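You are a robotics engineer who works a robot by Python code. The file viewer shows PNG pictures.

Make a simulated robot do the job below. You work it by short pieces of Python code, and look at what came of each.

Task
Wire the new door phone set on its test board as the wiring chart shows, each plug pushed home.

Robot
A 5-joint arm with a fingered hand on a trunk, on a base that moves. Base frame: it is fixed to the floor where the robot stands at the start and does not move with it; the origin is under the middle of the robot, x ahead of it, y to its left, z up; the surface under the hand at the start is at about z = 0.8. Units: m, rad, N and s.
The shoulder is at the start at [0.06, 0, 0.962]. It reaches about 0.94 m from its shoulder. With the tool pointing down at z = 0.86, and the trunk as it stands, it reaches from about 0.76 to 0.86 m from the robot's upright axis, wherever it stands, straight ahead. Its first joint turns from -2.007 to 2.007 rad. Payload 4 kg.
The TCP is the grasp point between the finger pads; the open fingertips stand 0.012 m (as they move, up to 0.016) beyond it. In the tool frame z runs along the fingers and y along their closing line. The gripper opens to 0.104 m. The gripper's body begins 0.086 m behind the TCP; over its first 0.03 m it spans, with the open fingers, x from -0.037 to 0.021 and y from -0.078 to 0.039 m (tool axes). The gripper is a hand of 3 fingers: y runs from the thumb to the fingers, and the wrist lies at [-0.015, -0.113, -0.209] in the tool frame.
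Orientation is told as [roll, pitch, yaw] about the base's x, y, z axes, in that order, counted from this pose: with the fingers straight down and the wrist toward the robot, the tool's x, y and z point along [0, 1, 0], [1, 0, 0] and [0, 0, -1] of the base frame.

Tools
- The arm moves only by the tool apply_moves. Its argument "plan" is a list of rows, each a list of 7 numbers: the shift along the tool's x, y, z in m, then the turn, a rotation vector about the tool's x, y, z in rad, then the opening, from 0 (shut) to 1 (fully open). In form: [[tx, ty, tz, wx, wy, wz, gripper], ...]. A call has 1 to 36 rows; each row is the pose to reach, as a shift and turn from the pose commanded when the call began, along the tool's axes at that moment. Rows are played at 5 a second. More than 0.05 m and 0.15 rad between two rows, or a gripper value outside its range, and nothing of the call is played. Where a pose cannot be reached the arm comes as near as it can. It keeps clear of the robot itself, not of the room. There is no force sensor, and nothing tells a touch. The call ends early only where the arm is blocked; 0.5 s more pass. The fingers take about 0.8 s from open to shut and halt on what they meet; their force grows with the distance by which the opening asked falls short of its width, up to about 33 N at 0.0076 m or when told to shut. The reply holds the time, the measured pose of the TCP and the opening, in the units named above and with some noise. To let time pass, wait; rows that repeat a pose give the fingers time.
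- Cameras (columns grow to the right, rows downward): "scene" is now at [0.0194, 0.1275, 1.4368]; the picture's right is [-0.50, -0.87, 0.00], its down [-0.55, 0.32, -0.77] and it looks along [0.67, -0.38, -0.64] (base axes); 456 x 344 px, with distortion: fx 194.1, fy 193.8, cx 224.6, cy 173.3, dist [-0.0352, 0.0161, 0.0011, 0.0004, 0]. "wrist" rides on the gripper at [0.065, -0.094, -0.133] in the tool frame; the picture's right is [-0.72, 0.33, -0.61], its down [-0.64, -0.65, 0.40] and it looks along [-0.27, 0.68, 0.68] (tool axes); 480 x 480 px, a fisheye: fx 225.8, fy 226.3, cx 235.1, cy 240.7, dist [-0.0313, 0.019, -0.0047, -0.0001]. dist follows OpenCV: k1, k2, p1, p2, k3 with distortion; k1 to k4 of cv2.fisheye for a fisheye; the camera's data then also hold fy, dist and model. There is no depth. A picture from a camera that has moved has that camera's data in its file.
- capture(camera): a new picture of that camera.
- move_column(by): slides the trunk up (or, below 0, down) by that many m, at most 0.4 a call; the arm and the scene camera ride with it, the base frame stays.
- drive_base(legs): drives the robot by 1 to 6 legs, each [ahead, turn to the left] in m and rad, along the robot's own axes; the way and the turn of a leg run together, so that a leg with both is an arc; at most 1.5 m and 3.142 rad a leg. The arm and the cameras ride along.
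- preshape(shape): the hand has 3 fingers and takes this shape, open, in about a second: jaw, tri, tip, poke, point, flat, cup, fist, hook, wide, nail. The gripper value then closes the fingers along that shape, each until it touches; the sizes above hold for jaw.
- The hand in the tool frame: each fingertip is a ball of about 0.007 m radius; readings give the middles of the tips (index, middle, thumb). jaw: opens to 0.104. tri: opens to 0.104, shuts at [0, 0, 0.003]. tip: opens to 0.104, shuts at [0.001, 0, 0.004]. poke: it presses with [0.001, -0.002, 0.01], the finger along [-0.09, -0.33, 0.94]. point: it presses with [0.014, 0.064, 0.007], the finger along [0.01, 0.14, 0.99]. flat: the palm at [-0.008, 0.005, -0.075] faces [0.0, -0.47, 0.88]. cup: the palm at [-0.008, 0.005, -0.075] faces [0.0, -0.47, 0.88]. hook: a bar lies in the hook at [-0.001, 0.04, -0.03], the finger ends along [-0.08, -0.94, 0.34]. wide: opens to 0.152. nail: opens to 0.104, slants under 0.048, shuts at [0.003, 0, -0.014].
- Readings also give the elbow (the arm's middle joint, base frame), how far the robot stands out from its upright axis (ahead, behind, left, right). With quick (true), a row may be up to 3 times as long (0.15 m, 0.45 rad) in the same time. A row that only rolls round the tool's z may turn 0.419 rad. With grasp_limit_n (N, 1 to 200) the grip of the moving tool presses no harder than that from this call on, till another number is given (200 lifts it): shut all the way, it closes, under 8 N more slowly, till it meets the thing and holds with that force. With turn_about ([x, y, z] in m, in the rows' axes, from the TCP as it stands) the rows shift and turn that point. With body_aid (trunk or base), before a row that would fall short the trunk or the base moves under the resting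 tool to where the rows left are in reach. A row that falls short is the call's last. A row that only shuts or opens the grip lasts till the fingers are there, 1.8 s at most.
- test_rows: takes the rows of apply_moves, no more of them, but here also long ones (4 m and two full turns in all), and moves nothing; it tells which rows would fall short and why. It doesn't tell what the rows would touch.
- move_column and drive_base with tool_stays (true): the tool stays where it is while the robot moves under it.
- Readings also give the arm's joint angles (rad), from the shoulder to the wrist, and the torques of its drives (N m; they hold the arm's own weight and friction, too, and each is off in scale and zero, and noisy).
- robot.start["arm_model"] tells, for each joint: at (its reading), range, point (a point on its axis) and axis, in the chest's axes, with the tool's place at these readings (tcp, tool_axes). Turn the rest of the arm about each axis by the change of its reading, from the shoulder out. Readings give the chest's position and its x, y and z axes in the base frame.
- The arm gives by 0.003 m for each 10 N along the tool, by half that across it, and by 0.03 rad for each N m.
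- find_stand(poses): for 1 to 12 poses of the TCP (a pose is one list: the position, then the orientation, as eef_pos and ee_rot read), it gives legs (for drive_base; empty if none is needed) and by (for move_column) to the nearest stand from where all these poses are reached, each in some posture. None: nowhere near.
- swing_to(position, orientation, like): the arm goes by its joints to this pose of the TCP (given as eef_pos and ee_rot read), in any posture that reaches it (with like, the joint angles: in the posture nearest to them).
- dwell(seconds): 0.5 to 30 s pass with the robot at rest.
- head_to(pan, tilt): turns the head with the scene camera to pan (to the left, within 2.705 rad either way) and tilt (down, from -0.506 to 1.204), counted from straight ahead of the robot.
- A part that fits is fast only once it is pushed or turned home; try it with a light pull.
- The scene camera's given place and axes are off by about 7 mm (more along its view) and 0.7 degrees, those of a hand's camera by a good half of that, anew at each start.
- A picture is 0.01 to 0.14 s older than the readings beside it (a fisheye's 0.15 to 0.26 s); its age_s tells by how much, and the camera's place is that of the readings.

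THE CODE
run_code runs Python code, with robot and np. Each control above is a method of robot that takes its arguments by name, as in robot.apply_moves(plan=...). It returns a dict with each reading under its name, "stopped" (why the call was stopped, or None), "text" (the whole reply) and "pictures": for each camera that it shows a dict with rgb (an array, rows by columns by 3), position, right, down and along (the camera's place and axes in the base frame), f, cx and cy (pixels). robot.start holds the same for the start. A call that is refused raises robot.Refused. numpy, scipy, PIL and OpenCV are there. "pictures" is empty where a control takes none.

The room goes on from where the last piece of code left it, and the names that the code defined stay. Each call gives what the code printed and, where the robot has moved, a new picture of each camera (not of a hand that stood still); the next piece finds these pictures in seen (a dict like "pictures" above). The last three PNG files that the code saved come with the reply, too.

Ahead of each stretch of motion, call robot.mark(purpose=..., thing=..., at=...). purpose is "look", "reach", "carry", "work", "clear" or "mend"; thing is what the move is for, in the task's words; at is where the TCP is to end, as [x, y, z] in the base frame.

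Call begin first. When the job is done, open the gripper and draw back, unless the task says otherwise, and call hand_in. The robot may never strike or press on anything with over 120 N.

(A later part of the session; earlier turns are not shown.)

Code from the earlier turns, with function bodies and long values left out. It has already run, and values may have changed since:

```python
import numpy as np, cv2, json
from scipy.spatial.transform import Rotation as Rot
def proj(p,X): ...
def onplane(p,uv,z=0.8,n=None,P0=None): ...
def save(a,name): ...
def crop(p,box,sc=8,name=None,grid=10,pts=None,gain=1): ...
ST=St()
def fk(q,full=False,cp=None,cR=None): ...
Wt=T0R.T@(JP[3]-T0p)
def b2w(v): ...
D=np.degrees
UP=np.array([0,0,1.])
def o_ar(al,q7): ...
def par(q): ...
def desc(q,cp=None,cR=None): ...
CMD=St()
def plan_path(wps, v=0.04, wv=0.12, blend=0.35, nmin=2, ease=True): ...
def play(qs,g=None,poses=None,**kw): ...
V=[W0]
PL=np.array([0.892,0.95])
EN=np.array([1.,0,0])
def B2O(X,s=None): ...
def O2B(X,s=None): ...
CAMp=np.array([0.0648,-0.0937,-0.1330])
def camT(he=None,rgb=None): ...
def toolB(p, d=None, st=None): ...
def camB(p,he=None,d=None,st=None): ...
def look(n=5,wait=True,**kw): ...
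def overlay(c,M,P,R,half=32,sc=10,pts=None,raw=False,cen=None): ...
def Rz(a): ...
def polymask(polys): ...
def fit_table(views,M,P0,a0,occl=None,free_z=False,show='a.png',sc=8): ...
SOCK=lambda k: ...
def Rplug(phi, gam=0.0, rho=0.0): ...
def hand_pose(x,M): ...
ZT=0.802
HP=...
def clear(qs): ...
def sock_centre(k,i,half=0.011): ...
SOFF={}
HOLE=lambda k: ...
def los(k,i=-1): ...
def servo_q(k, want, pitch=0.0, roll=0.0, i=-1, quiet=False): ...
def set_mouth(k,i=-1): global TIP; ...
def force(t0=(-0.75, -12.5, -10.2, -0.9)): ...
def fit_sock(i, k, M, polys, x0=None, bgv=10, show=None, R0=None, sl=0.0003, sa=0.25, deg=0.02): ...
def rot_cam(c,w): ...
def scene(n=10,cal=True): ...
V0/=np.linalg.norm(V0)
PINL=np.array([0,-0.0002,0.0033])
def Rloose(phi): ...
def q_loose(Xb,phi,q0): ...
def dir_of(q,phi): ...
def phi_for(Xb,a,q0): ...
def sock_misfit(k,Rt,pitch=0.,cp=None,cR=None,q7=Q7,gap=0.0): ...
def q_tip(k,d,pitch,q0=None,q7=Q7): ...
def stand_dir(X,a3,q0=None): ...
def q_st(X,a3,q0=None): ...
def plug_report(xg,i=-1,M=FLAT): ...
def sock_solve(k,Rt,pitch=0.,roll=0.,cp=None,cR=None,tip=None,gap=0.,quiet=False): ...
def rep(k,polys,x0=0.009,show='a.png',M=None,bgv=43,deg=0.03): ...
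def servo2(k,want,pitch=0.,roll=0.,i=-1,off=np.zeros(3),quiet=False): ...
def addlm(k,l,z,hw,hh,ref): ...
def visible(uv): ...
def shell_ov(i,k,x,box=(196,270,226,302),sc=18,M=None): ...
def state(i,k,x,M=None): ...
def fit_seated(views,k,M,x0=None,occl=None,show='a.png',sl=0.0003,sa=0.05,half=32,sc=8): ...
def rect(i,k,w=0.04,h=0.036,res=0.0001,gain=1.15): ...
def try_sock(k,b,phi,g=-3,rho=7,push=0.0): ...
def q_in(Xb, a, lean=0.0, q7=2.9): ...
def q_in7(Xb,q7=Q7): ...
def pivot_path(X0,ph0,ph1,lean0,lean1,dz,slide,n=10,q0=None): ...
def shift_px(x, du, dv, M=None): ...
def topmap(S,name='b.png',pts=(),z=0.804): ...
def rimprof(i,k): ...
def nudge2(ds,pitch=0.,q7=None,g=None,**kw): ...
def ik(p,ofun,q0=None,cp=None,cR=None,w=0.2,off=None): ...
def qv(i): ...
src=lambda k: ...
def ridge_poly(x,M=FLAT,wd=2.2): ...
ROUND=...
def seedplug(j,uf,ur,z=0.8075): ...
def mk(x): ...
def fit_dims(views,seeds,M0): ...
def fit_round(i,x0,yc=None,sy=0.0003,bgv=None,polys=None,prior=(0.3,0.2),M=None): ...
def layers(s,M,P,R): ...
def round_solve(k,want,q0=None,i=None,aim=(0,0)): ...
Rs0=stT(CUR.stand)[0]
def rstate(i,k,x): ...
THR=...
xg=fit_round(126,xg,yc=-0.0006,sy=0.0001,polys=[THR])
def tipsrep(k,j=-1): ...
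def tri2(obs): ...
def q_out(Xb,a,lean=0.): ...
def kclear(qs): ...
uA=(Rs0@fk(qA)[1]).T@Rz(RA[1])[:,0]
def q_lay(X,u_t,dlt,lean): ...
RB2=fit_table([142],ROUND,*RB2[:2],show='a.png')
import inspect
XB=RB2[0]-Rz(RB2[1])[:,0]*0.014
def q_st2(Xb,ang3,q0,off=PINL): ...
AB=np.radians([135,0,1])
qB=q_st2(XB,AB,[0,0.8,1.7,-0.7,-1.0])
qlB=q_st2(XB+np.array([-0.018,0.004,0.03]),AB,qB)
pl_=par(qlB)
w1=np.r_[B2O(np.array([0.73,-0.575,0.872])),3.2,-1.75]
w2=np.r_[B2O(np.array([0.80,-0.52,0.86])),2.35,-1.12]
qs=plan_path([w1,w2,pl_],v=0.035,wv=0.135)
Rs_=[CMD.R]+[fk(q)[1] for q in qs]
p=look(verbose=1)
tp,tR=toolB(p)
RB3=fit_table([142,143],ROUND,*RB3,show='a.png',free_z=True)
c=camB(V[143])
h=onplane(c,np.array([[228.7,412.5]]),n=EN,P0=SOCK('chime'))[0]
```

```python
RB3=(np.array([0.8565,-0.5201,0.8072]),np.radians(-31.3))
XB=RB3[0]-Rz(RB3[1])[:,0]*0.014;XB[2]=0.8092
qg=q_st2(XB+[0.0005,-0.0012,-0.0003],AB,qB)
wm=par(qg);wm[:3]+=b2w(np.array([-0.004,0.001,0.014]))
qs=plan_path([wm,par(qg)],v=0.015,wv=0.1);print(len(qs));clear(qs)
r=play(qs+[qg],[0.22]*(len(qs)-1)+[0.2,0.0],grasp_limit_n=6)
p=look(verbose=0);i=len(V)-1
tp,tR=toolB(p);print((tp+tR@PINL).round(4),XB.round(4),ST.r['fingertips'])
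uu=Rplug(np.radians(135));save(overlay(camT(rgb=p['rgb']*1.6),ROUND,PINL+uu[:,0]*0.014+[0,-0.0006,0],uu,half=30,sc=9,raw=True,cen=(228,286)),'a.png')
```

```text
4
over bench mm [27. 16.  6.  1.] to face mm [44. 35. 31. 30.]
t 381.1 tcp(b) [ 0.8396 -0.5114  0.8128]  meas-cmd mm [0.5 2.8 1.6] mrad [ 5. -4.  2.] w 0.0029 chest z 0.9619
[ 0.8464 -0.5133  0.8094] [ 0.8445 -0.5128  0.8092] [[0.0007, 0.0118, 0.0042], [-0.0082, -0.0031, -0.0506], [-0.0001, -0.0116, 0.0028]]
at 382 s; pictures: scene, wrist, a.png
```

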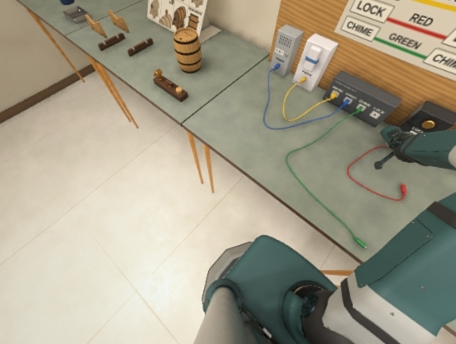

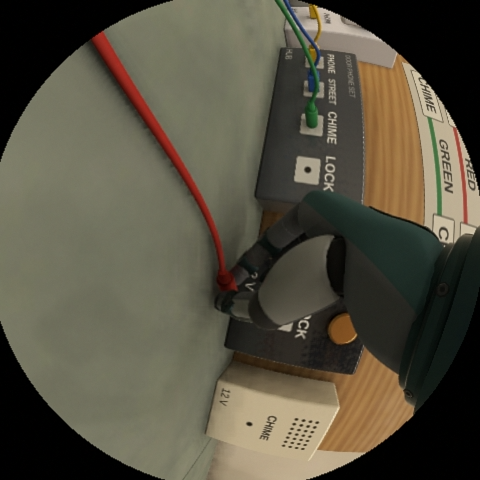

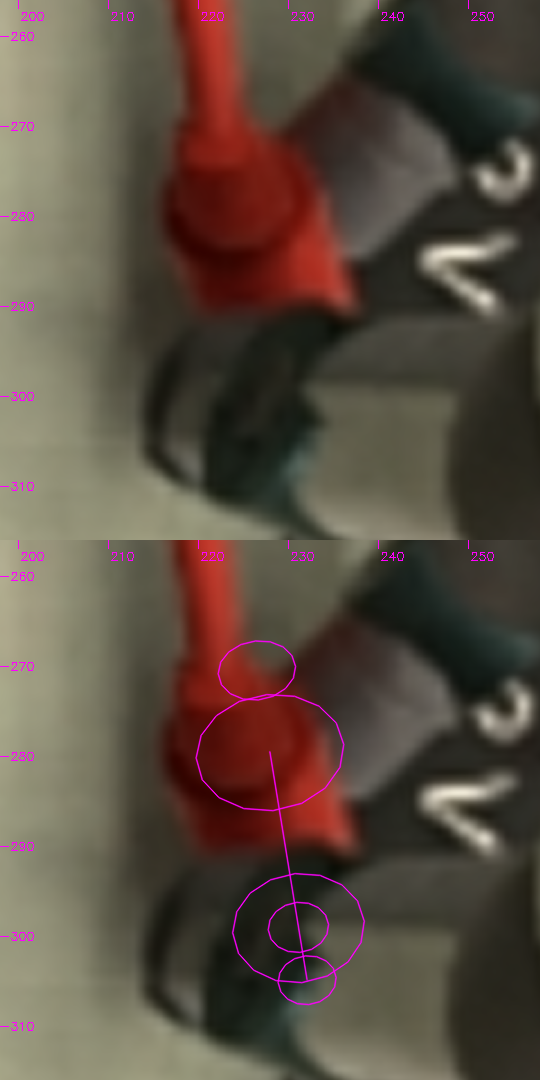

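```python
uB=Rplug(np.radians(135))[:,0];cB=PINL-Rplug(np.radians(135))[:,2]*(-0.002)
XLB=np.array([0.715,-0.39,0.8122]);qlay=q_lay(XLB,uA,55,11);pa=par(qlay);p0=par(ST.q);print(desc(qlay),pa,p0)
w1=p0.copy();w1[:3]=B2O(np.array([0.815,-0.495,0.85]));w1[4]-=0.1;w1[3]+=0.12
w2=np.r_[B2O(np.array([0.72,-0.45,0.86])),3.1,-1.7]
w3=pa.copy();w3[:3]+=b2w(np.array([-0.002,-0.006,0.03]));w3[4]+=0.06;w3[3]-=0.08
qs=plan_path([w1,w2,w3,pa],v=0.028,wv=0.13);print(len(qs));clear(qs);kclear(qs)
for q in qs[::2]+qs[-1:]:
    P,R=fk(q);u=Rs0@R@uB;print(desc(q),'dir %.0f pitch %.0f'%(D(np.arctan2(u[1],u[0])),D(np.arcsin(u[2]))),'tip',O2B(P+R@(PINL+uB*0.022)).round(3))
```

```text
lay [-0.34  1.2   0.59  2.   -2.31] e 0.0029 pitch -17
q [-0.34  1.2   0.59  2.   -2.31] tcp [ 0.711 -0.389  0.815] tilt 26.7 ytilt -9.1 ydir 160.8 wrist [ 0.825 -0.315  1.011] elbow [ 0.487 -0.422  1.051] cam [ 0.777 -0.411  0.976] [ 0.80926849 -0.04410098  0.81472201  3.78659507 -2.30968911] [ 0.97887703 -0.09799662  0.81187546  2.176      -1.04      ]
19
over bench mm [11. 30. 36. 38. 39. 40. 40. 41. 41. 41. 40. 39. 37. 36. 34. 31. 26. 11.
  1.] to face mm [ 37.  53.  66.  79.  92. 105. 118. 132. 129. 118. 107.  94.  79.  64.
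  50.  36.  22.  11.   6.]
to knob mm [ 72.  78.  92. 107. 117. 126. 136. 145. 153. 161. 167. 171. 175. 180.
 180. 169. 157. 143. 137.]
q [-0.09  0.59  1.81 -0.18 -1.07] tcp [ 0.831 -0.509  0.822] tilt -44.7 ytilt -3.1 ydir 47.6 wrist [ 0.66  -0.495  0.987] elbow [ 0.393 -0.509  1.223] cam [ 0.667 -0.483  0.876] dir -42 pitch -0 tip [ 0.854 -0.524  0.819]
q [-0.12  0.5   1.79  0.09 -1.2 ] tcp [ 0.802 -0.492  0.849] tilt -41.3 ytilt -13.7 ydir 55.1 wrist [ 0.657 -0.478  1.038] elbow [ 0.366 -0.504  1.243] cam [ 0.645 -0.478  0.926] dir -35 pitch -4 tip [ 0.825 -0.505  0.845]
q [-0.15  0.48  1.72  0.38 -1.34] tcp [ 0.777 -0.48   0.854] tilt -34.6 ytilt -24.3 ydir 65.4 wrist [ 0.668 -0.462  1.065] elbow [ 0.363 -0.499  1.245] cam [ 0.637 -0.477  0.958] dir -28 pitch -9 tip [ 0.802 -0.491  0.848]
q [-0.18  0.5   1.63  0.64 -1.48] tcp [ 0.754 -0.469  0.856] tilt -24.7 ytilt -32.5 ydir 78.9 wrist [ 0.683 -0.445  1.083] elbow [ 0.367 -0.492  1.241] cam [ 0.636 -0.475  0.986] dir -22 pitch -17 tip [ 0.778 -0.478  0.847]
q [-0.21  0.55  1.53  0.9  -1.62] tcp [ 0.733 -0.457  0.858] tilt -11.9 ytilt -36.9 ydir 95.7 wrist [ 0.701 -0.426  1.092] elbow [ 0.378 -0.484  1.232] cam [ 0.643 -0.471  1.007] dir -15 pitch -26 tip [ 0.757 -0.463  0.846]
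q [-0.24  0.62  1.41  1.13 -1.76] tcp [ 0.719 -0.444  0.857] tilt 1.5 ytilt -36.8 ydir 113.9 wrist [ 0.724 -0.404  1.092] elbow [ 0.396 -0.474  1.216] cam [ 0.661 -0.464  1.021] dir -8 pitch -36 tip [ 0.741 -0.448  0.842]
q [-0.27  0.73  1.24  1.37 -1.92] tcp [ 0.713 -0.428  0.854] tilt 12.8 ytilt -32.4 ydir 131.0 wrist [ 0.752 -0.38   1.084] elbow [ 0.421 -0.461  1.189] cam [ 0.689 -0.452  1.026] dir 1 pitch -46 tip [ 0.733 -0.43   0.836]
q [-0.3   0.87  1.04  1.61 -2.08] tcp [ 0.711 -0.412  0.849] tilt 20.7 ytilt -24.6 ydir 145.3 wrist [ 0.781 -0.354  1.07 ] elbow [ 0.446 -0.446  1.152] cam [ 0.723 -0.437  1.023] dir 13 pitch -56 tip [ 0.727 -0.411  0.828]
q [-0.33  1.05  0.78  1.87 -2.24] tcp [ 0.709 -0.396  0.84 ] tilt 25.3 ytilt -14.4 ydir 156.7 wrist [ 0.809 -0.327  1.045] elbow [ 0.472 -0.43   1.099] cam [ 0.758 -0.419  1.007] dir 32 pitch -66 tip [ 0.72  -0.393  0.817]
q [-0.34  1.2   0.59  2.   -2.31] tcp [ 0.711 -0.389  0.815] tilt 26.7 ytilt -9.1 ydir 160.8 wrist [ 0.825 -0.315  1.011] elbow [ 0.487 -0.422  1.051] cam [ 0.777 -0.411  0.976] dir 46 pitch -70 tip [ 0.719 -0.385  0.791]
q [-0.34  1.2   0.59  2.   -2.31] tcp [ 0.711 -0.389  0.815] tilt 26.7 ytilt -9.1 ydir 160.8 wrist [ 0.825 -0.315  1.011] elbow [ 0.487 -0.422  1.051] cam [ 0.777 -0.411  0.976] dir 46 pitch -70 tip [ 0.719 -0.385  0.791]
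at 382 s; pictures: none, as the robot has not moved
```

```python
XLB=np.array([0.695,-0.40,0.8122]);qlay=q_lay(XLB,uA,56,12);pa=par(qlay);p0=par(ST.q);print(desc(qlay))
R=Rs0@fk(qlay)[1];v=R@V0;hb=np.cross(UP,v);hb/=np.linalg.norm(hb);print('V0',v.round(2),'flat dir %.0f'%D(np.arctan2(hb[1],hb[0])))
def lay_pt(back,z): w=pa.copy();w[:3]+=b2w(hb*back+UP*(z-XLB[2]));return w
pc=lay_pt(0.019,0.8235)
w1=p0.copy();w1[:3]=B2O(np.array([0.815,-0.495,0.85]));w1[4]-=0.1;w1[3]+=0.12
w2=np.r_[B2O(np.array([0.735,-0.43,0.858])),3.1,-1.7]
w3=lay_pt(0.026,0.848);w3[4]+=0.08;w3[3]-=0.12
qs=plan_path([w1,w2,w3,pc],v=0.028,wv=0.13);print(len(qs))
q=qs[-1];qs2=[]
for s in (0.2,0.4,0.6,0.8,1.0):
    w=lay_pt(0.019*(1-s),0.8235-0.0113*s**1.25);q,e=ik(w[:3],o_ar(w[3],w[4]),q);qs2.append(q);print('%.4f'%e,end=' ')
clear(qs+qs2);kclear(qs)
for q in qs[::3]+qs[-1:]+qs2[-1:]:
    P,R=fk(q);u=Rs0@R@uB;print(desc(q),'dir %.0f pitch %.0f'%(D(np.arctan2(u[1],u[0])),D(np.arcsin(u[2]))),'tip',O2B(P+R@(PINL+uB*0.0215)).round(3))
```

```text
lay [-0.33  1.06  0.85  1.87 -2.32] e 0.0000 pitch -17
q [-0.33  1.06  0.85  1.87 -2.32] tcp [ 0.692 -0.398  0.815] tilt 26.2 ytilt -9.2 ydir 160.9 wrist [ 0.805 -0.326  1.012] elbow [ 0.473 -0.428  1.095] cam [ 0.757 -0.421  0.976]
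V0 [ 0.94 -0.29  0.21] flat dir 73
19
0.0000 0.0000 0.0000 0.0000 0.0000 over bench mm [11. 30. 36. 38. 38. 39. 39. 39. 40. 40. 40. 39. 39. 38. 37. 36. 32. 21.
 13. 12.  9.  7.  4.  2.] to face mm [ 37.  53.  65.  75.  86.  97. 109. 121. 120. 110. 100.  90.  80.  71.
  61.  52.  42.  30.  23.  24.  25.  25.  26.  27.]
to knob mm [ 72.  78.  93. 106. 114. 122. 131. 139. 148. 156. 165. 173. 181. 189.
 196. 190. 182. 166. 157.]
q [-0.09  0.59  1.81 -0.18 -1.07] tcp [ 0.831 -0.509  0.822] tilt -44.7 ytilt -3.1 ydir 47.6 wrist [ 0.66  -0.495  0.987] elbow [ 0.393 -0.509  1.223] cam [ 0.667 -0.483  0.876] dir -42 pitch -0 tip [ 0.853 -0.524  0.819]
q [-0.14  0.49  1.75  0.24 -1.27] tcp [ 0.793 -0.482  0.851] tilt -38.4 ytilt -19.1 ydir 60.1 wrist [ 0.665 -0.467  1.052] elbow [ 0.366 -0.5    1.243] cam [ 0.643 -0.474  0.942] dir -31 pitch -6 tip [ 0.817 -0.493  0.847]
q [-0.2   0.53  1.59  0.65 -1.47] tcp [ 0.764 -0.457  0.855] tilt -25.2 ytilt -32.2 ydir 79.3 wrist [ 0.691 -0.435  1.081] elbow [ 0.374 -0.488  1.236] cam [ 0.645 -0.466  0.983] dir -21 pitch -17 tip [ 0.788 -0.466  0.846]
q [-0.25  0.62  1.42  1.02 -1.68] tcp [ 0.738 -0.433  0.857] tilt -6.2 ytilt -37.4 ydir 105.1 wrist [ 0.721 -0.4    1.092] elbow [ 0.395 -0.472  1.217] cam [ 0.661 -0.453  1.013] dir -10 pitch -30 tip [ 0.76  -0.438  0.843]
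q [-0.31  0.74  1.21  1.36 -1.91] tcp [ 0.719 -0.408  0.855] tilt 11.4 ytilt -33.1 ydir 131.7 wrist [ 0.751 -0.36   1.087] elbow [ 0.421 -0.452  1.186] cam [ 0.691 -0.434  1.027] dir 3 pitch -44 tip [ 0.738 -0.409  0.838]
q [-0.36  0.91  0.97  1.69 -2.15] tcp [ 0.705 -0.383  0.851] tilt 21.9 ytilt -21.3 ydir 152.9 wrist [ 0.78  -0.318  1.068] elbow [ 0.449 -0.429  1.141] cam [ 0.73  -0.408  1.023] dir 23 pitch -59 tip [ 0.718 -0.38   0.83 ]
q [-0.36  1.1   0.74  1.94 -2.32] tcp [ 0.697 -0.38   0.826] tilt 26.2 ytilt -9.2 ydir 162.5 wrist [ 0.808 -0.304  1.023] elbow [ 0.475 -0.418  1.082] cam [ 0.763 -0.401  0.988] dir 48 pitch -69 tip [ 0.706 -0.376  0.803]
q [-0.36  1.1   0.74  1.94 -2.32] tcp [ 0.697 -0.38   0.826] tilt 26.2 ytilt -9.2 ydir 162.5 wrist [ 0.808 -0.304  1.023] elbow [ 0.475 -0.418  1.082] cam [ 0.763 -0.401  0.988] dir 48 pitch -69 tip [ 0.706 -0.376  0.803]
q [-0.33  1.06  0.85  1.87 -2.32] tcp [ 0.692 -0.398  0.815] tilt 26.2 ytilt -9.2 ydir 160.9 wrist [ 0.805 -0.326  1.012] elbow [ 0.473 -0.428  1.095] cam [ 0.757 -0.421  0.976] dir 46 pitch -69 tip [ 0.7   -0.394  0.792]
at 382 s; pictures: none, as the robot has not moved
```

```python
robot.mark(purpose='carry',thing='second red plug (turn it round and lay it for the regrip)',at=list(map(float,fk(qlay)[0])))
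r=play(qs+qs2,0.0,grasp_limit_n=5)
p=look(verbose=0);i=len(V)-1
tp,tR=toolB(p);print((tp+tR@PINL).round(4),ST.r['fingertips'],ST.r['joint torques'])
save(crop(camB(p),(180,240,280,335),9,gain=1.2),'a.png')
S=scene();topmap(S)
```

```text
t 386.7 tcp(b) [ 0.6927 -0.3984  0.816 ]  meas-cmd mm [1.  0.  0.9] mrad [-0.  2.  5.] w 0.0084 chest z 0.9619
[ 0.6952 -0.3999  0.8127] [[0.0007, 0.0118, 0.0042], [-0.0085, -0.0022, -0.0537], [0.0011, -0.011, 0.0033]] [-0.65, -13.38, 0.17, -9.83, 0.03, 0.38, 0.07]
at 387 s; pictures: scene, wrist, a.png, b.png
```

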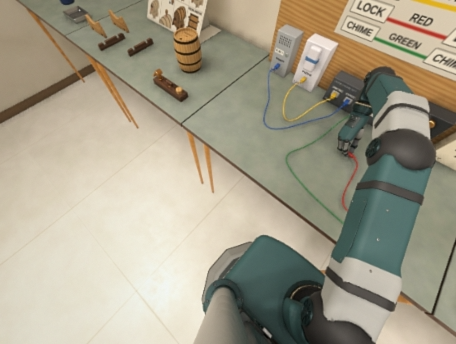

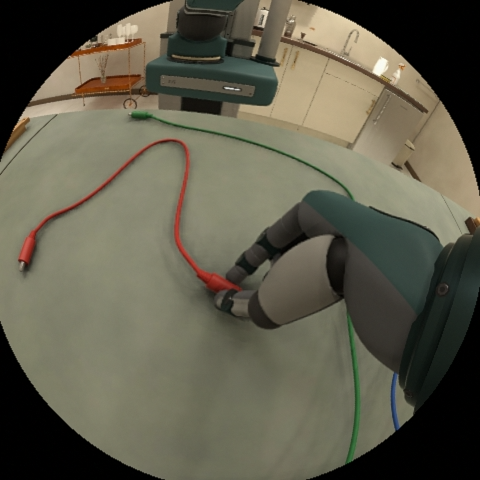

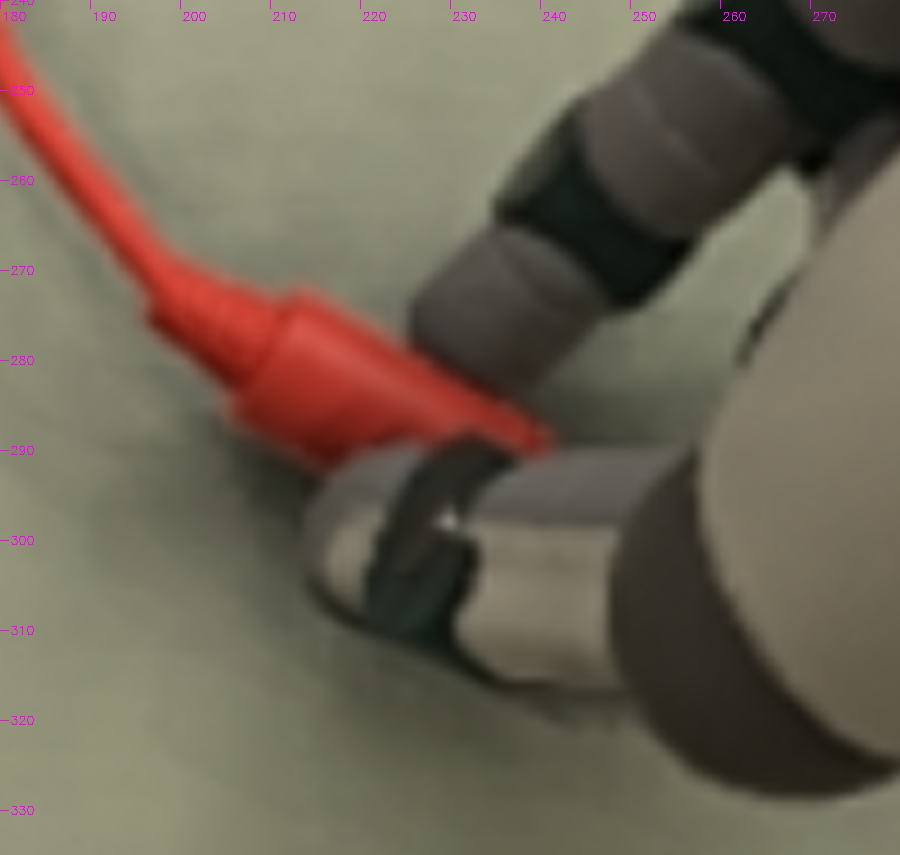

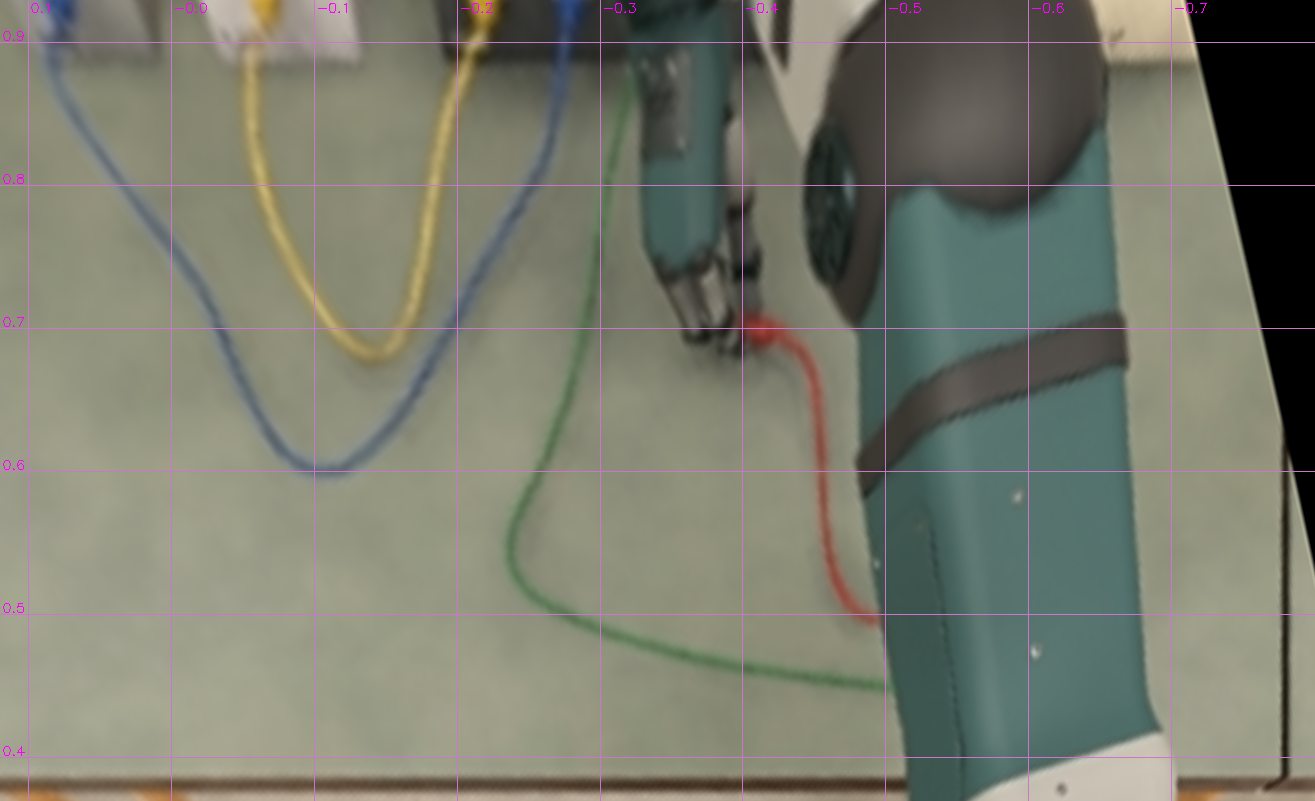

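```python
RA2=seedplug(i,(24.5,262),(31,236),0.807);print(RA2)
robot.mark(purpose='clear',thing='second red plug laid ready',at=list(map(float,fk(qlay)[0]+UP*0.035)))
w=lay_pt(0.0,0.8112);q1_,e=ik(w[:3],o_ar(w[3],w[4]),qs2[-1])
w=lay_pt(0.0,0.8125);q2_,e=ik(w[:3],o_ar(w[3],w[4]),qs2[-1])
w3=lay_pt(0.0,0.845);w3[3]-=0.1;w3[4]+=0.08
r=play([q1_,q1_,q2_],[0.0,0.13,0.2])
qs=plan_path([w3],v=0.02,wv=0.1)
r=play(qs,0.22)
p=look(verbose=0);i=len(V)-1
save(crop(camB(p),(160,230,280,335),8,gain=1.2),'a.png')
```

```text
(array([ 0.70620522, -0.60079784,  0.807     ]), np.float64(0.27196623096645445), np.float64(0.03011904640692029))
t 388.7 tcp(b) [ 0.6921 -0.3986  0.8158]  meas-cmd mm [ 0.3 -0.1  0.4] mrad [-0.  2.  5.] w 0.0211 chest z 0.9619
t 389.9 tcp(b) [ 0.6916 -0.3985  0.8479]  meas-cmd mm [-0.2 -0.1  0. ] mrad [ 1. -3. -1.] w 0.0233 chest z 0.9618
at 390 s; pictures: scene, wrist, a.png
```

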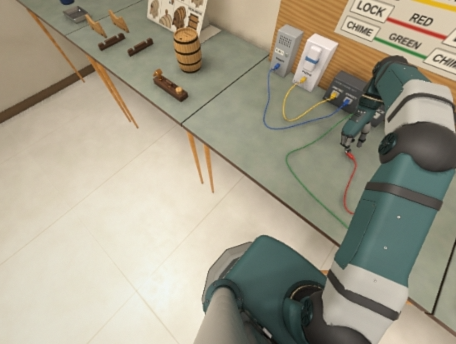

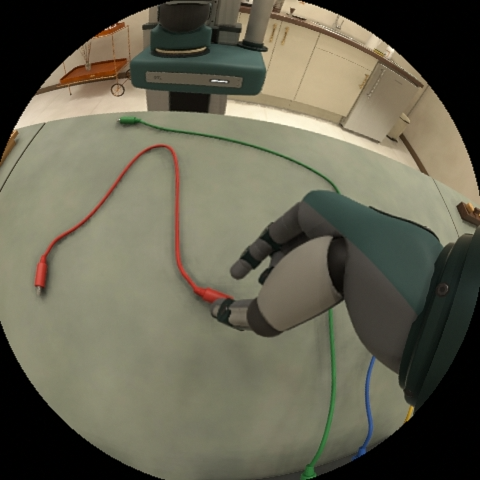

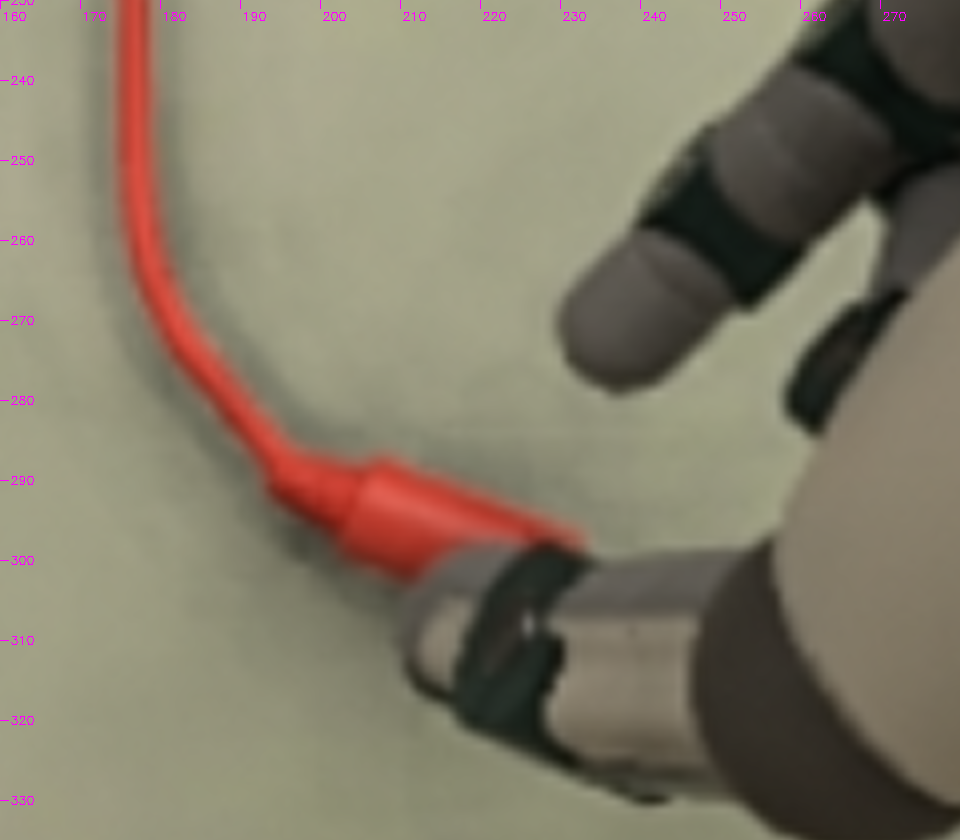

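```python
TH22=[(209,312),(211,305),(216,299),(223,297),(230,297),(235,299.5),(256,297),(258,286),(264,278),(280,278),(280,345),(205,345)]
s_=seedplug(i,(229,303),(206,295),0.807);print(s_)
RB4=fit_table([i],ROUND,s_[0],s_[1],occl={i:polymask([TH22])},show='a.png')
s_=seedplug(i,(40,286),(43.5,263),0.807);print(s_)
RA2=fit_table([i-1,i],ROUND,s_[0],s_[1],show='b.png',free_z=True)
for nm,Pq in (('B',RB4),('A',RA2)):
    X=Pq[0]-Rz(Pq[1])[:,0]*0.017;X[2]=0.8085
    for ph,ln in ((62,3),(62,0),(55,0),(50,0),(45,0),(40,0),(66,3),(62,8)):
        q=q_st(X,np.radians([ph,0,ln]),[0,0.6,2.3,-1.0,1.1]);P,R=fk(q);u=Rs0@R@Rplug(np.radians(ph),np.radians(2))[:,0]
        print(nm,ph,ln,q.round(2),'dir %.0f'%D(np.arctan2(u[1],u[0])),'V0 tilt %.1f'%D(np.arcsin((R@V0)[2])),'low %.0f'%((O2B(P+HP@R.T)[:,2].min()-ZT)*1e3),'wrist z %.3f'%O2B(P+R@Wt)[2])
for ph in (45,50,55,62):
    Rt=Rplug(np.radians(ph),0.03,0)
    for k in('hL','lock','chime'):
        X=HOLE(k);q,e=ik(B2O(X),lambda R,q:(Rs0@R@Rt[:,0])[1:],[-0.2,0.7,1.6,0.1,2.4],off=PINL+Rt[:,0]*0.017)
        P,R=fk(q);Xh=O2B(P+HP@R.T);cm=O2B(P+R@CAMp)
        print(ph,k,q.round(2),'e %.4f'%e,'over bench %.0f face %.0f'%((Xh[:,2].min()-ZT)*1e3,(PL[0]-Xh[:,0].max())*1e3),'cam',cm.round(3),'los',((X-cm)/(X-cm)[0]).round(2),end=' ');kclear([q])
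```

```text
(array([ 0.6996409 , -0.39558064,  0.807     ]), np.float64(1.274083367612319), np.float64(0.022527099350700436))
plug front [ 0.6994 -0.3938  0.807 ] dir 71.2 rms 0.52
(array([ 0.70632681, -0.60173467,  0.807     ]), np.float64(0.11793349011463308), np.float64(0.026473241809834097))
plug front [ 0.7077 -0.6017  0.8089] dir 8.4 rms 0.43
B 62 3 [-0.17  0.55  2.43 -1.05  1.22] dir 52 V0 tilt -1.6 low 3 wrist z 0.889
B 62 0 [-0.17  0.53  2.43 -1.    1.26] dir 51 V0 tilt 1.4 low 3 wrist z 0.895
B 55 0 [-0.17  0.46  2.41 -0.82  1.17] dir 53 V0 tilt 1.8 low 2 wrist z 0.918
B 50 0 [-0.17  0.42  2.38 -0.7   1.1 ] dir 55 V0 tilt 2.0 low 2 wrist z 0.934
B 45 0 [-0.17  0.39  2.35 -0.58  1.03] dir 57 V0 tilt 2.2 low 1 wrist z 0.948
B 40 0 [-0.17  0.37  2.32 -0.46  0.95] dir 60 V0 tilt 2.4 low 1 wrist z 0.962
B 66 3 [-0.17  0.59  2.43 -1.15  1.27] dir 51 V0 tilt -1.7 low 4 wrist z 0.875
B 62 8 [-0.17  0.58  2.43 -1.15  1.15] dir 53 V0 tilt -6.5 low 4 wrist z 0.878
A 62 3 [ 0.21  0.54  2.46 -1.08  1.22] dir 30 V0 tilt -1.6 low 3 wrist z 0.889
A 62 0 [ 0.21  0.52  2.46 -1.02  1.26] dir 30 V0 tilt 1.4 low 3 wrist z 0.895
A 55 0 [ 0.21  0.45  2.44 -0.84  1.17] dir 32 V0 tilt 1.8 low 2 wrist z 0.918
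A 50 0 [ 0.21  0.41  2.42 -0.71  1.1 ] dir 34 V0 tilt 2.0 low 2 wrist z 0.934
A 45 0 [ 0.2   0.38  2.39 -0.59  1.03] dir 36 V0 tilt 2.2 low 1 wrist z 0.948
A 40 0 [ 0.2   0.35  2.36 -0.48  0.95] dir 39 V0 tilt 2.4 low 1 wrist z 0.962
A 66 3 [ 0.21  0.58  2.46 -1.18  1.27] dir 29 V0 tilt -1.7 low 4 wrist z 0.875
A 62 8 [ 0.21  0.57  2.46 -1.17  1.15] dir 32 V0 tilt -6.5 low 4 wrist z 0.878
45 hL [-0.19  0.65  1.55  0.35  2.34] e 0.0000 over bench 30 face 12 cam [ 0.824 -0.452  1.011] los [ 1.    0.91 -2.48] to knob mm [80.]
45 lock [0.03 0.63 1.58 0.35 2.08] e 0.0000 over bench 35 face 12 cam [ 0.824 -0.57   1.018] los [ 1.    0.55 -2.58] to knob mm [35.]
45 chime [0.23 0.67 1.5  0.37 1.83] e 0.0000 over bench 38 face 12 cam [ 0.824 -0.686  1.021] los [ 1.    0.19 -2.63] to knob mm [119.]
50 hL [-0.19  0.64  1.61  0.25  2.43] e 0.0000 over bench 25 face 11 cam [ 0.812 -0.458  1.005] los [ 1.    0.85 -2.  ] to knob mm [89.]
50 lock [0.02 0.62 1.64 0.25 2.16] e 0.0000 over bench 32 face 11 cam [ 0.812 -0.574  1.013] los [ 1.    0.52 -2.11] to knob mm [34.]
50 chime [0.23 0.66 1.56 0.26 1.9 ] e 0.0000 over bench 36 face 11 cam [ 0.812 -0.687  1.017] los [ 1.    0.18 -2.17] to knob mm [119.]
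55 hL [-0.2   0.64  1.65  0.15  2.54] e 0.0000 over bench 21 face 11 cam [ 0.8   -0.464  0.997] los [ 1.    0.8  -1.65] to knob mm [99.]
55 lock [0.02 0.61 1.69 0.16 2.26] e 0.0000 over bench 27 face 11 cam [ 0.8   -0.578  1.007] los [ 1.    0.5  -1.76] to knob mm [33.]
55 chime [0.23 0.65 1.62 0.16 1.98] e 0.0000 over bench 32 face 11 cam [ 0.8   -0.689  1.013] los [ 1.    0.17 -1.82] to knob mm [120.]
62 hL [-0.21  0.63  1.71  0.03  2.7 ] e 0.0000 over bench 15 face 11 cam [ 0.785 -0.472  0.983] los [ 1.    0.76 -1.28] to knob mm [102.]
62 lock [0.01 0.61 1.74 0.04 2.4 ] e 0.0000 over bench 21 face 11 cam [ 0.785 -0.584  0.997] los [ 1.    0.48 -1.41] to knob mm [31.]
62 chime [0.22 0.64 1.68 0.03 2.1 ] e 0.0000 over bench 27 face 11 cam [ 0.785 -0.692  1.004] los [ 1.    0.18 -1.48] to knob mm [120.]
at 390 s; pictures: a.png, b.png
```

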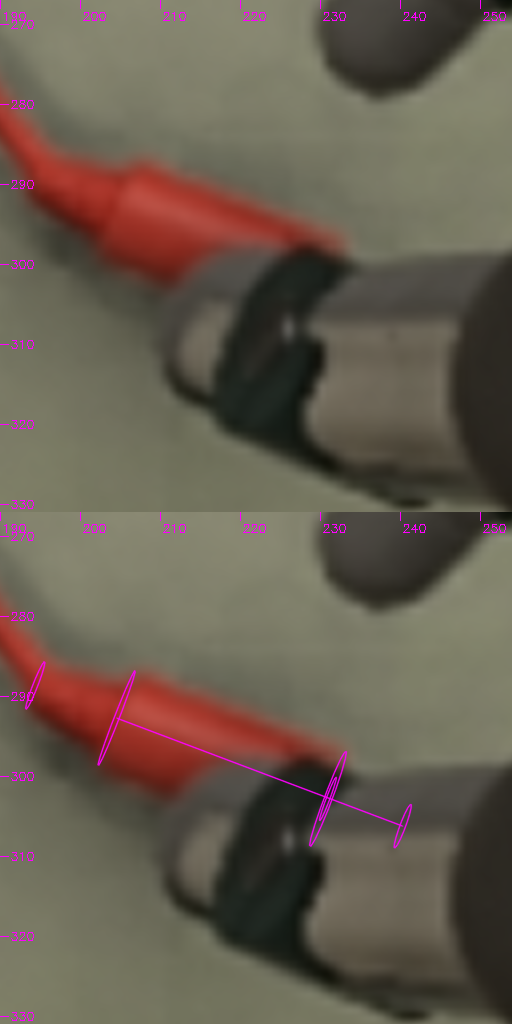

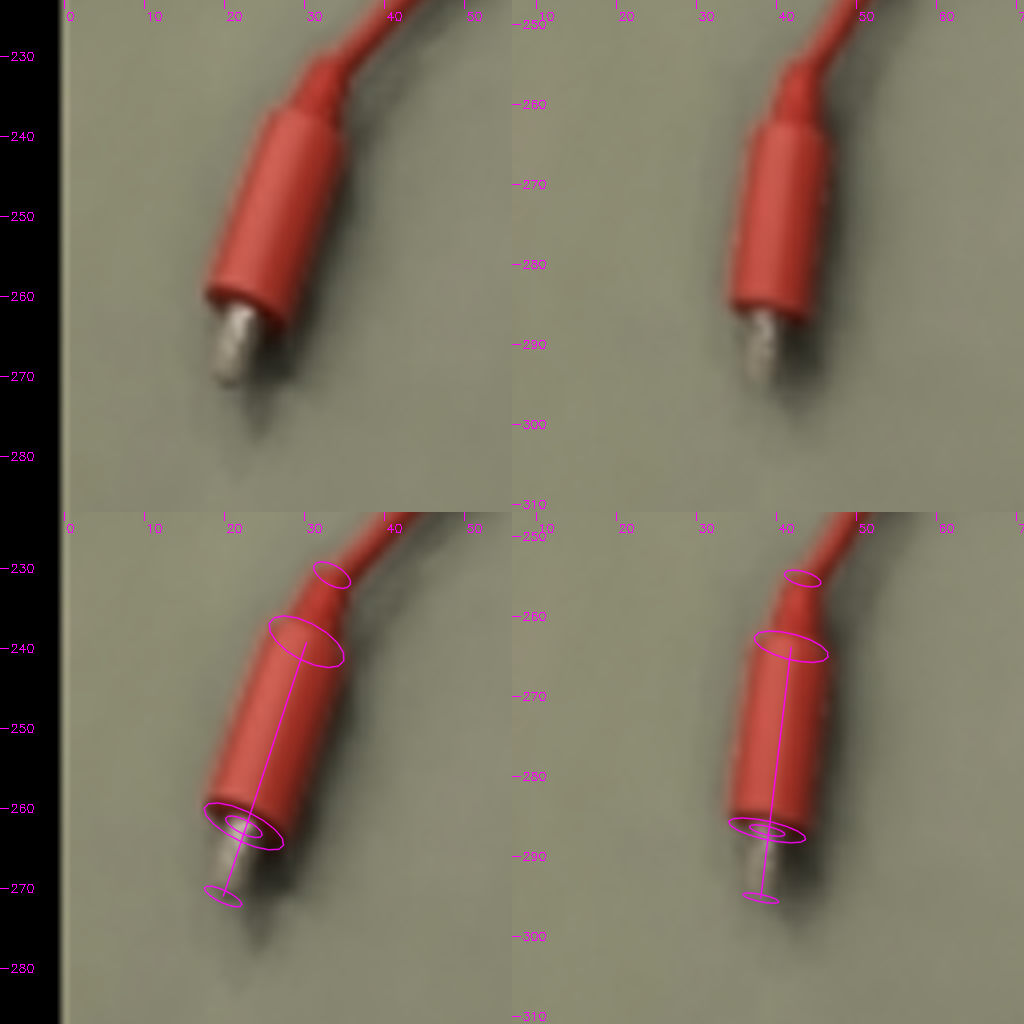

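```python
for j in (125,126,144):
    tp,tR=toolB(V[j]);t=V[j]['tips'];print(j,'pinch',(tp+tR@PINL).round(4),'index z %.4f thumb z %.4f'%((tp+tR@t[0])[2],(tp+tR@t[2])[2]),'lag',((O2B(V[j]['cp'])-tp)*1e3).round(1))
x_=fit_round(126,xg,yc=-0.0006,sy=0.0001,polys=[THR]);plug_report(x_,126,M=ROUND)
XB=RB4[0]-Rz(RB4[1])[:,0]*0.0175;XB[2]=0.8085
AB=np.radians([58,0,1.5]);qB=q_st(XB,AB,[0,0.6,2.3,-1.0,1.1]);print(desc(qB))
ub=Rs0@fk(qB)[1]@Rplug(AB[0])[:,0]
qlB=q_st(XB-ub*0.012+UP*0.026,AB,qB);pl_=par(qlB);p0=par(ST.q);print(p0,pl_)
w1=np.r_[B2O(np.array([0.69,-0.40,0.868])),3.2,-1.4]
w2=np.r_[B2O(np.array([0.68,-0.415,0.862])),2.15,0.75]
qs=plan_path([w1,w2,pl_],v=0.035,wv=0.14);print(len(qs));clear(qs)
for q in qs[::3]: print(desc(q))
```

```text
125 pinch [ 0.6816 -0.4217  0.8107] index z 0.8117 thumb z 0.8099 lag [ 1.4 -0.9 -0.7]
126 pinch [ 0.6837 -0.42    0.8086] index z 0.8098 thumb z 0.8087 lag [-0.  -0.5 -0.6]
144 pinch [ 0.8464 -0.5133  0.8094] index z 0.8081 thumb z 0.8099 lag [-1.3 -0.8 -0.5]
v 126 grip mm [-0.5 -0.6  5.6] phi 62.4 gam 5.6 rms 0.31 tip px [202.12 290.7 ] pinch in plug [-16.8  -0.2   1.5]
plug front [ 0.6934 -0.4062  0.8069] dir 54.6 pitch -0.7 roll -3.0 pinch [ 0.6837 -0.42    0.8086] pinch in plug [-16.8  -0.2   1.5]
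q [-0.17  0.5   2.42 -0.93  1.19] tcp [ 0.689 -0.413  0.81 ] tilt 58.0 ytilt 1.5 ydir -40.2 wrist [ 0.481 -0.48   0.905] elbow [ 0.366 -0.495  1.243] cam [ 0.564 -0.41   0.933]
[ 0.79540057 -0.05809409  0.84803801  3.675      -2.236     ] [ 0.79648224 -0.08609009  0.83625337  1.99045643  1.18970625]
30
over bench mm [35. 37. 39. 42. 44. 46. 48. 49. 49. 50. 50. 50. 50. 50. 50. 50. 50. 51.
 51. 51. 51. 51. 51. 50. 49. 48. 43. 36. 31. 29.] to face mm [ 49.  61.  71.  82.  93. 103. 113. 123. 133. 143. 153. 152. 148. 146.
 146. 147. 149. 152. 157. 163. 167. 171. 175. 180. 185. 189. 191. 190.
 189. 189.]
q [-0.34  0.91  1.    1.74 -2.18] tcp [ 0.691 -0.399  0.849] tilt 24.5 ytilt -17.9 ydir 153.8 wrist [ 0.782 -0.331  1.06 ] elbow [ 0.451 -0.435  1.141] cam [ 0.729 -0.421  1.019]
q [-0.34  0.76  1.2   1.48 -1.82] tcp [ 0.689 -0.399  0.858] tilt 19.3 ytilt -31.3 ydir 132.5 wrist [ 0.749 -0.341  1.081] elbow [ 0.422 -0.443  1.182] cam [ 0.679 -0.414  1.032]
q [-0.33  0.64  1.37  1.24 -1.46] tcp [ 0.687 -0.4    0.864] tilt 7.1 ytilt -37.4 ydir 104.9 wrist [ 0.718 -0.356  1.097] elbow [ 0.395 -0.454  1.212] cam [ 0.638 -0.403  1.033]
q [-0.31  0.53  1.52  1.   -1.11] tcp [ 0.686 -0.402  0.866] tilt -5.2 ytilt -34.8 ydir 76.1 wrist [ 0.688 -0.376  1.103] elbow [ 0.37  -0.466  1.236] cam [ 0.61  -0.389  1.024]
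q [-0.28  0.43  1.68  0.77 -0.75] tcp [ 0.684 -0.405  0.866] tilt -11.1 ytilt -25.7 ydir 51.6 wrist [ 0.656 -0.398  1.103] elbow [ 0.344 -0.478  1.255] cam [ 0.593 -0.375  1.013]
q [-0.25  0.34  1.85  0.53 -0.4 ] tcp [ 0.682 -0.407  0.865] tilt -9.7 ytilt -14.0 ydir 31.4 wrist [ 0.621 -0.421  1.095] elbow [ 0.317 -0.489  1.27 ] cam [ 0.584 -0.366  1.005]
q [-0.22  0.26  2.02  0.26 -0.05] tcp [ 0.681 -0.409  0.864] tilt -1.6 ytilt -2.6 ydir 13.2 wrist [ 0.581 -0.442  1.079] elbow [ 0.293 -0.498  1.281] cam [ 0.579 -0.363  0.999]
q [-0.2   0.2   2.19 -0.03  0.31] tcp [ 0.679 -0.412  0.863] tilt 12.3 ytilt 5.9 ydir -4.7 wrist [ 0.541 -0.46   1.051] elbow [ 0.277 -0.504  1.287] cam [ 0.574 -0.368  0.996]
q [-0.18  0.21  2.35 -0.36  0.67] tcp [ 0.678 -0.415  0.859] tilt 30.7 ytilt 9.0 ydir -22.1 wrist [ 0.504 -0.474  1.012] elbow [ 0.279 -0.506  1.286] cam [ 0.566 -0.383  0.99 ]
q [-0.16  0.32  2.44 -0.73  1.05] tcp [ 0.68  -0.42   0.845] tilt 50.8 ytilt 4.7 ydir -36.9 wrist [ 0.478 -0.483  0.955] elbow [ 0.315 -0.503  1.272] cam [ 0.559 -0.406  0.971]
at 390 s; pictures: none, as the robot has not moved
```

```python
robot.mark(purpose='reach',thing='second red plug (from behind)',at=list(map(float,fk(qB)[0])))
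r=play(qs,0.22)
p=look(verbose=1);i=len(V)-1
RB5=fit_table([i],ROUND,*RB4,occl={i:polymask([TH22])},show='a.png')
RB5=fit_table([i-1,i],ROUND,*RB5,occl={i:polymask([TH22]),i-1:polymask([TH22])},show='a.png',free_z=True)
tp,tR=toolB(p);print((tp+tR@PINL-XB).round(4),'lag',((O2B(p['cp'])-tp)*1e3).round(1))
```

```text
t 396.8 tcp(b) [ 0.6793 -0.4227  0.8373]  meas-cmd mm [-1.8 -0.9  1. ] mrad [3. 4. 1.] w 0.0233 chest z 0.9618
he [-2.8 -1.1  2.6  0.7  4.7  3.1  1.7  1.3  1.8 -0.4] +- [0.2 0.1 0.4 0.5 0.4 0.5] planes [0.8885 0.9469] [0.5 0.6] sock z 0.8502 stand 1 [ 0.6  0.2 11.9]
 v 147 13 rms 0.07 d [-0.5 -0.3 -0.4  0.6 -0.6 -0.2]
plug front [ 0.6986 -0.3936  0.807 ] dir 67.8 rms 0.60
plug front [ 0.6992 -0.3934  0.8061] dir 71.1 rms 0.55
[-0.0094 -0.0095  0.026 ] lag [1.7 0.3 0.1]
at 397 s; pictures: scene, wrist, a.png
```

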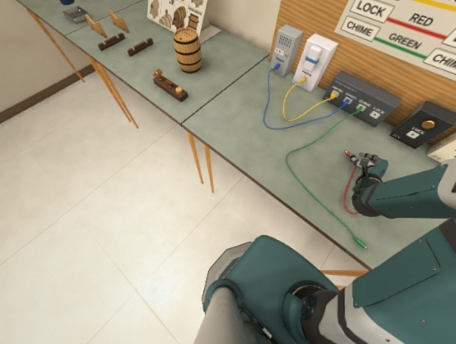

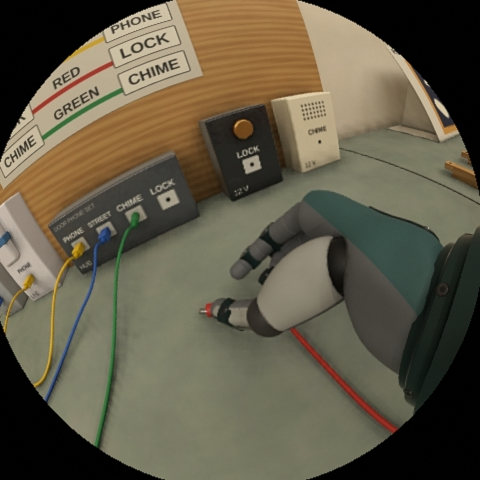

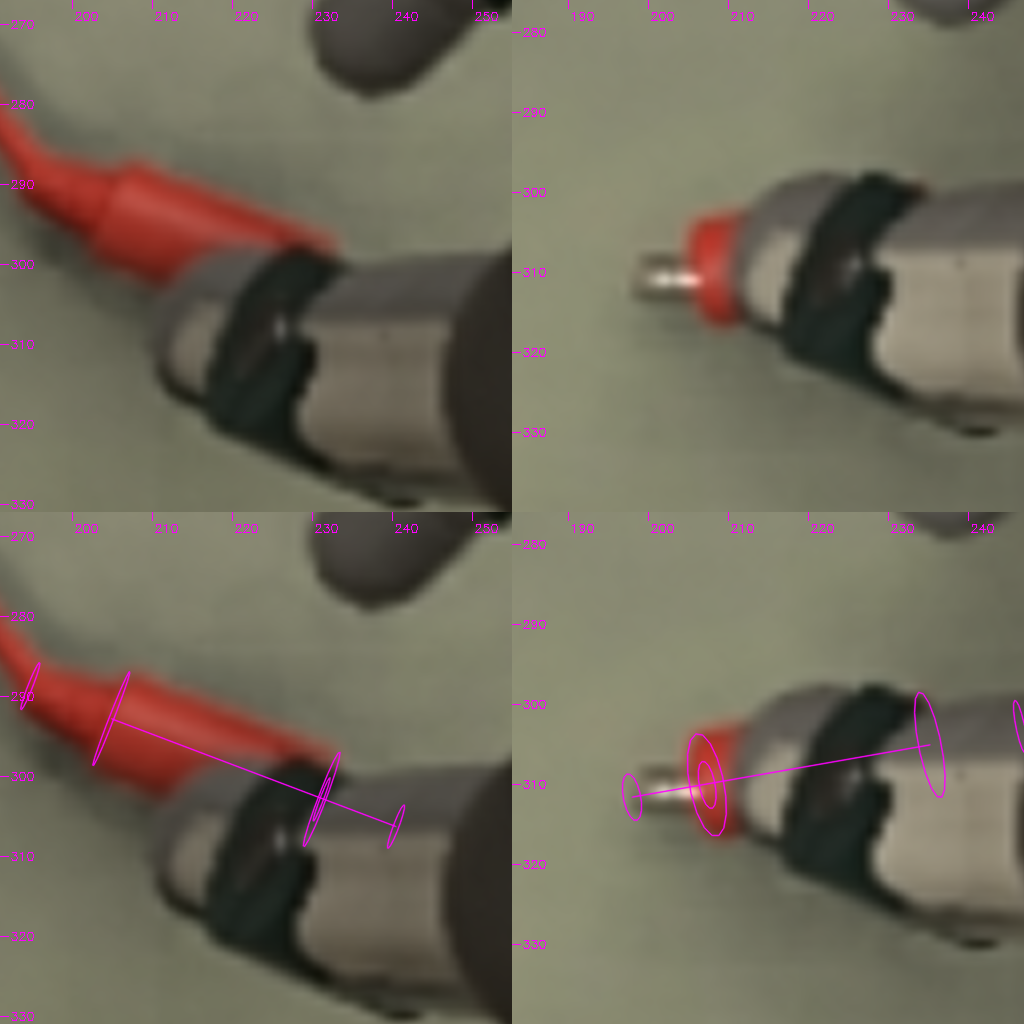

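```python
RB5=(np.array([0.699,-0.3936,0.807]),np.radians(69.5))
XB=RB5[0]-Rz(RB5[1])[:,0]*0.0175;XB[2]=0.8078
qg=q_st(XB+[0.0007,0.0008,0],AB,qB)
wm=par(qg);wm[:3]+=b2w(np.array([-0.001,-0.002,0.012]))
qs=plan_path([wm,par(qg)],v=0.013,wv=0.1);print(len(qs));clear(qs)
r=play(qs+[qg],[0.22]*(len(qs)-1)+[0.2,0.0],grasp_limit_n=9)
p=look(verbose=0);i=len(V)-1
tp,tR=toolB(p);t=p['tips'];print((tp+tR@PINL).round(4),XB.round(4),ST.r['fingertips'],'index z %.4f thumb z %.4f'%((tp+tR@t[0])[2],(tp+tR@t[2])[2]),ST.r['joint torques'])
xg=fit_round(i,np.r_[0,-0.0006,0.0055,AB[0],0.1],yc=-0.0006,sy=0.0001,polys=[THR]);plug_report(xg,M=ROUND)
save(overlay(camT(rgb=p['rgb']*1.3),*hand_pose(xg,ROUND),raw=True),'a.png')
```

```text
4
over bench mm [24. 14.  6.  2.] to face mm [187. 183. 182. 181.]
t 399.7 tcp(b) [ 0.6892 -0.4115  0.8104]  meas-cmd mm [0.4 0.1 0.8] mrad [2. 3. 3.] w 0.0076 chest z 0.9618
[ 0.693  -0.4086  0.8082] [ 0.6929 -0.41    0.8078] [[0.0013, 0.0103, 0.0038], [-0.008, -0.0033, -0.0549], [0.0015, -0.0131, 0.003]] index z 0.8093 thumb z 0.8094 [-0.7, -7.99, 0.04, -5.16, 0.13, -0.89, 0.02]
v 148 grip mm [-0.7 -0.6  6.3] phi 61.8 gam 8.4 rms 0.49 tip px [201.29 291.96] pinch in plug [-17.4  -0.1   2. ]
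plug front [ 0.7018 -0.3938  0.8051] dir 59.1 pitch -3.8 roll -0.9 pinch [ 0.693  -0.4086  0.8082] pinch in plug [-17.4  -0.1   2. ]
at 400 s; pictures: scene, wrist, a.png
```

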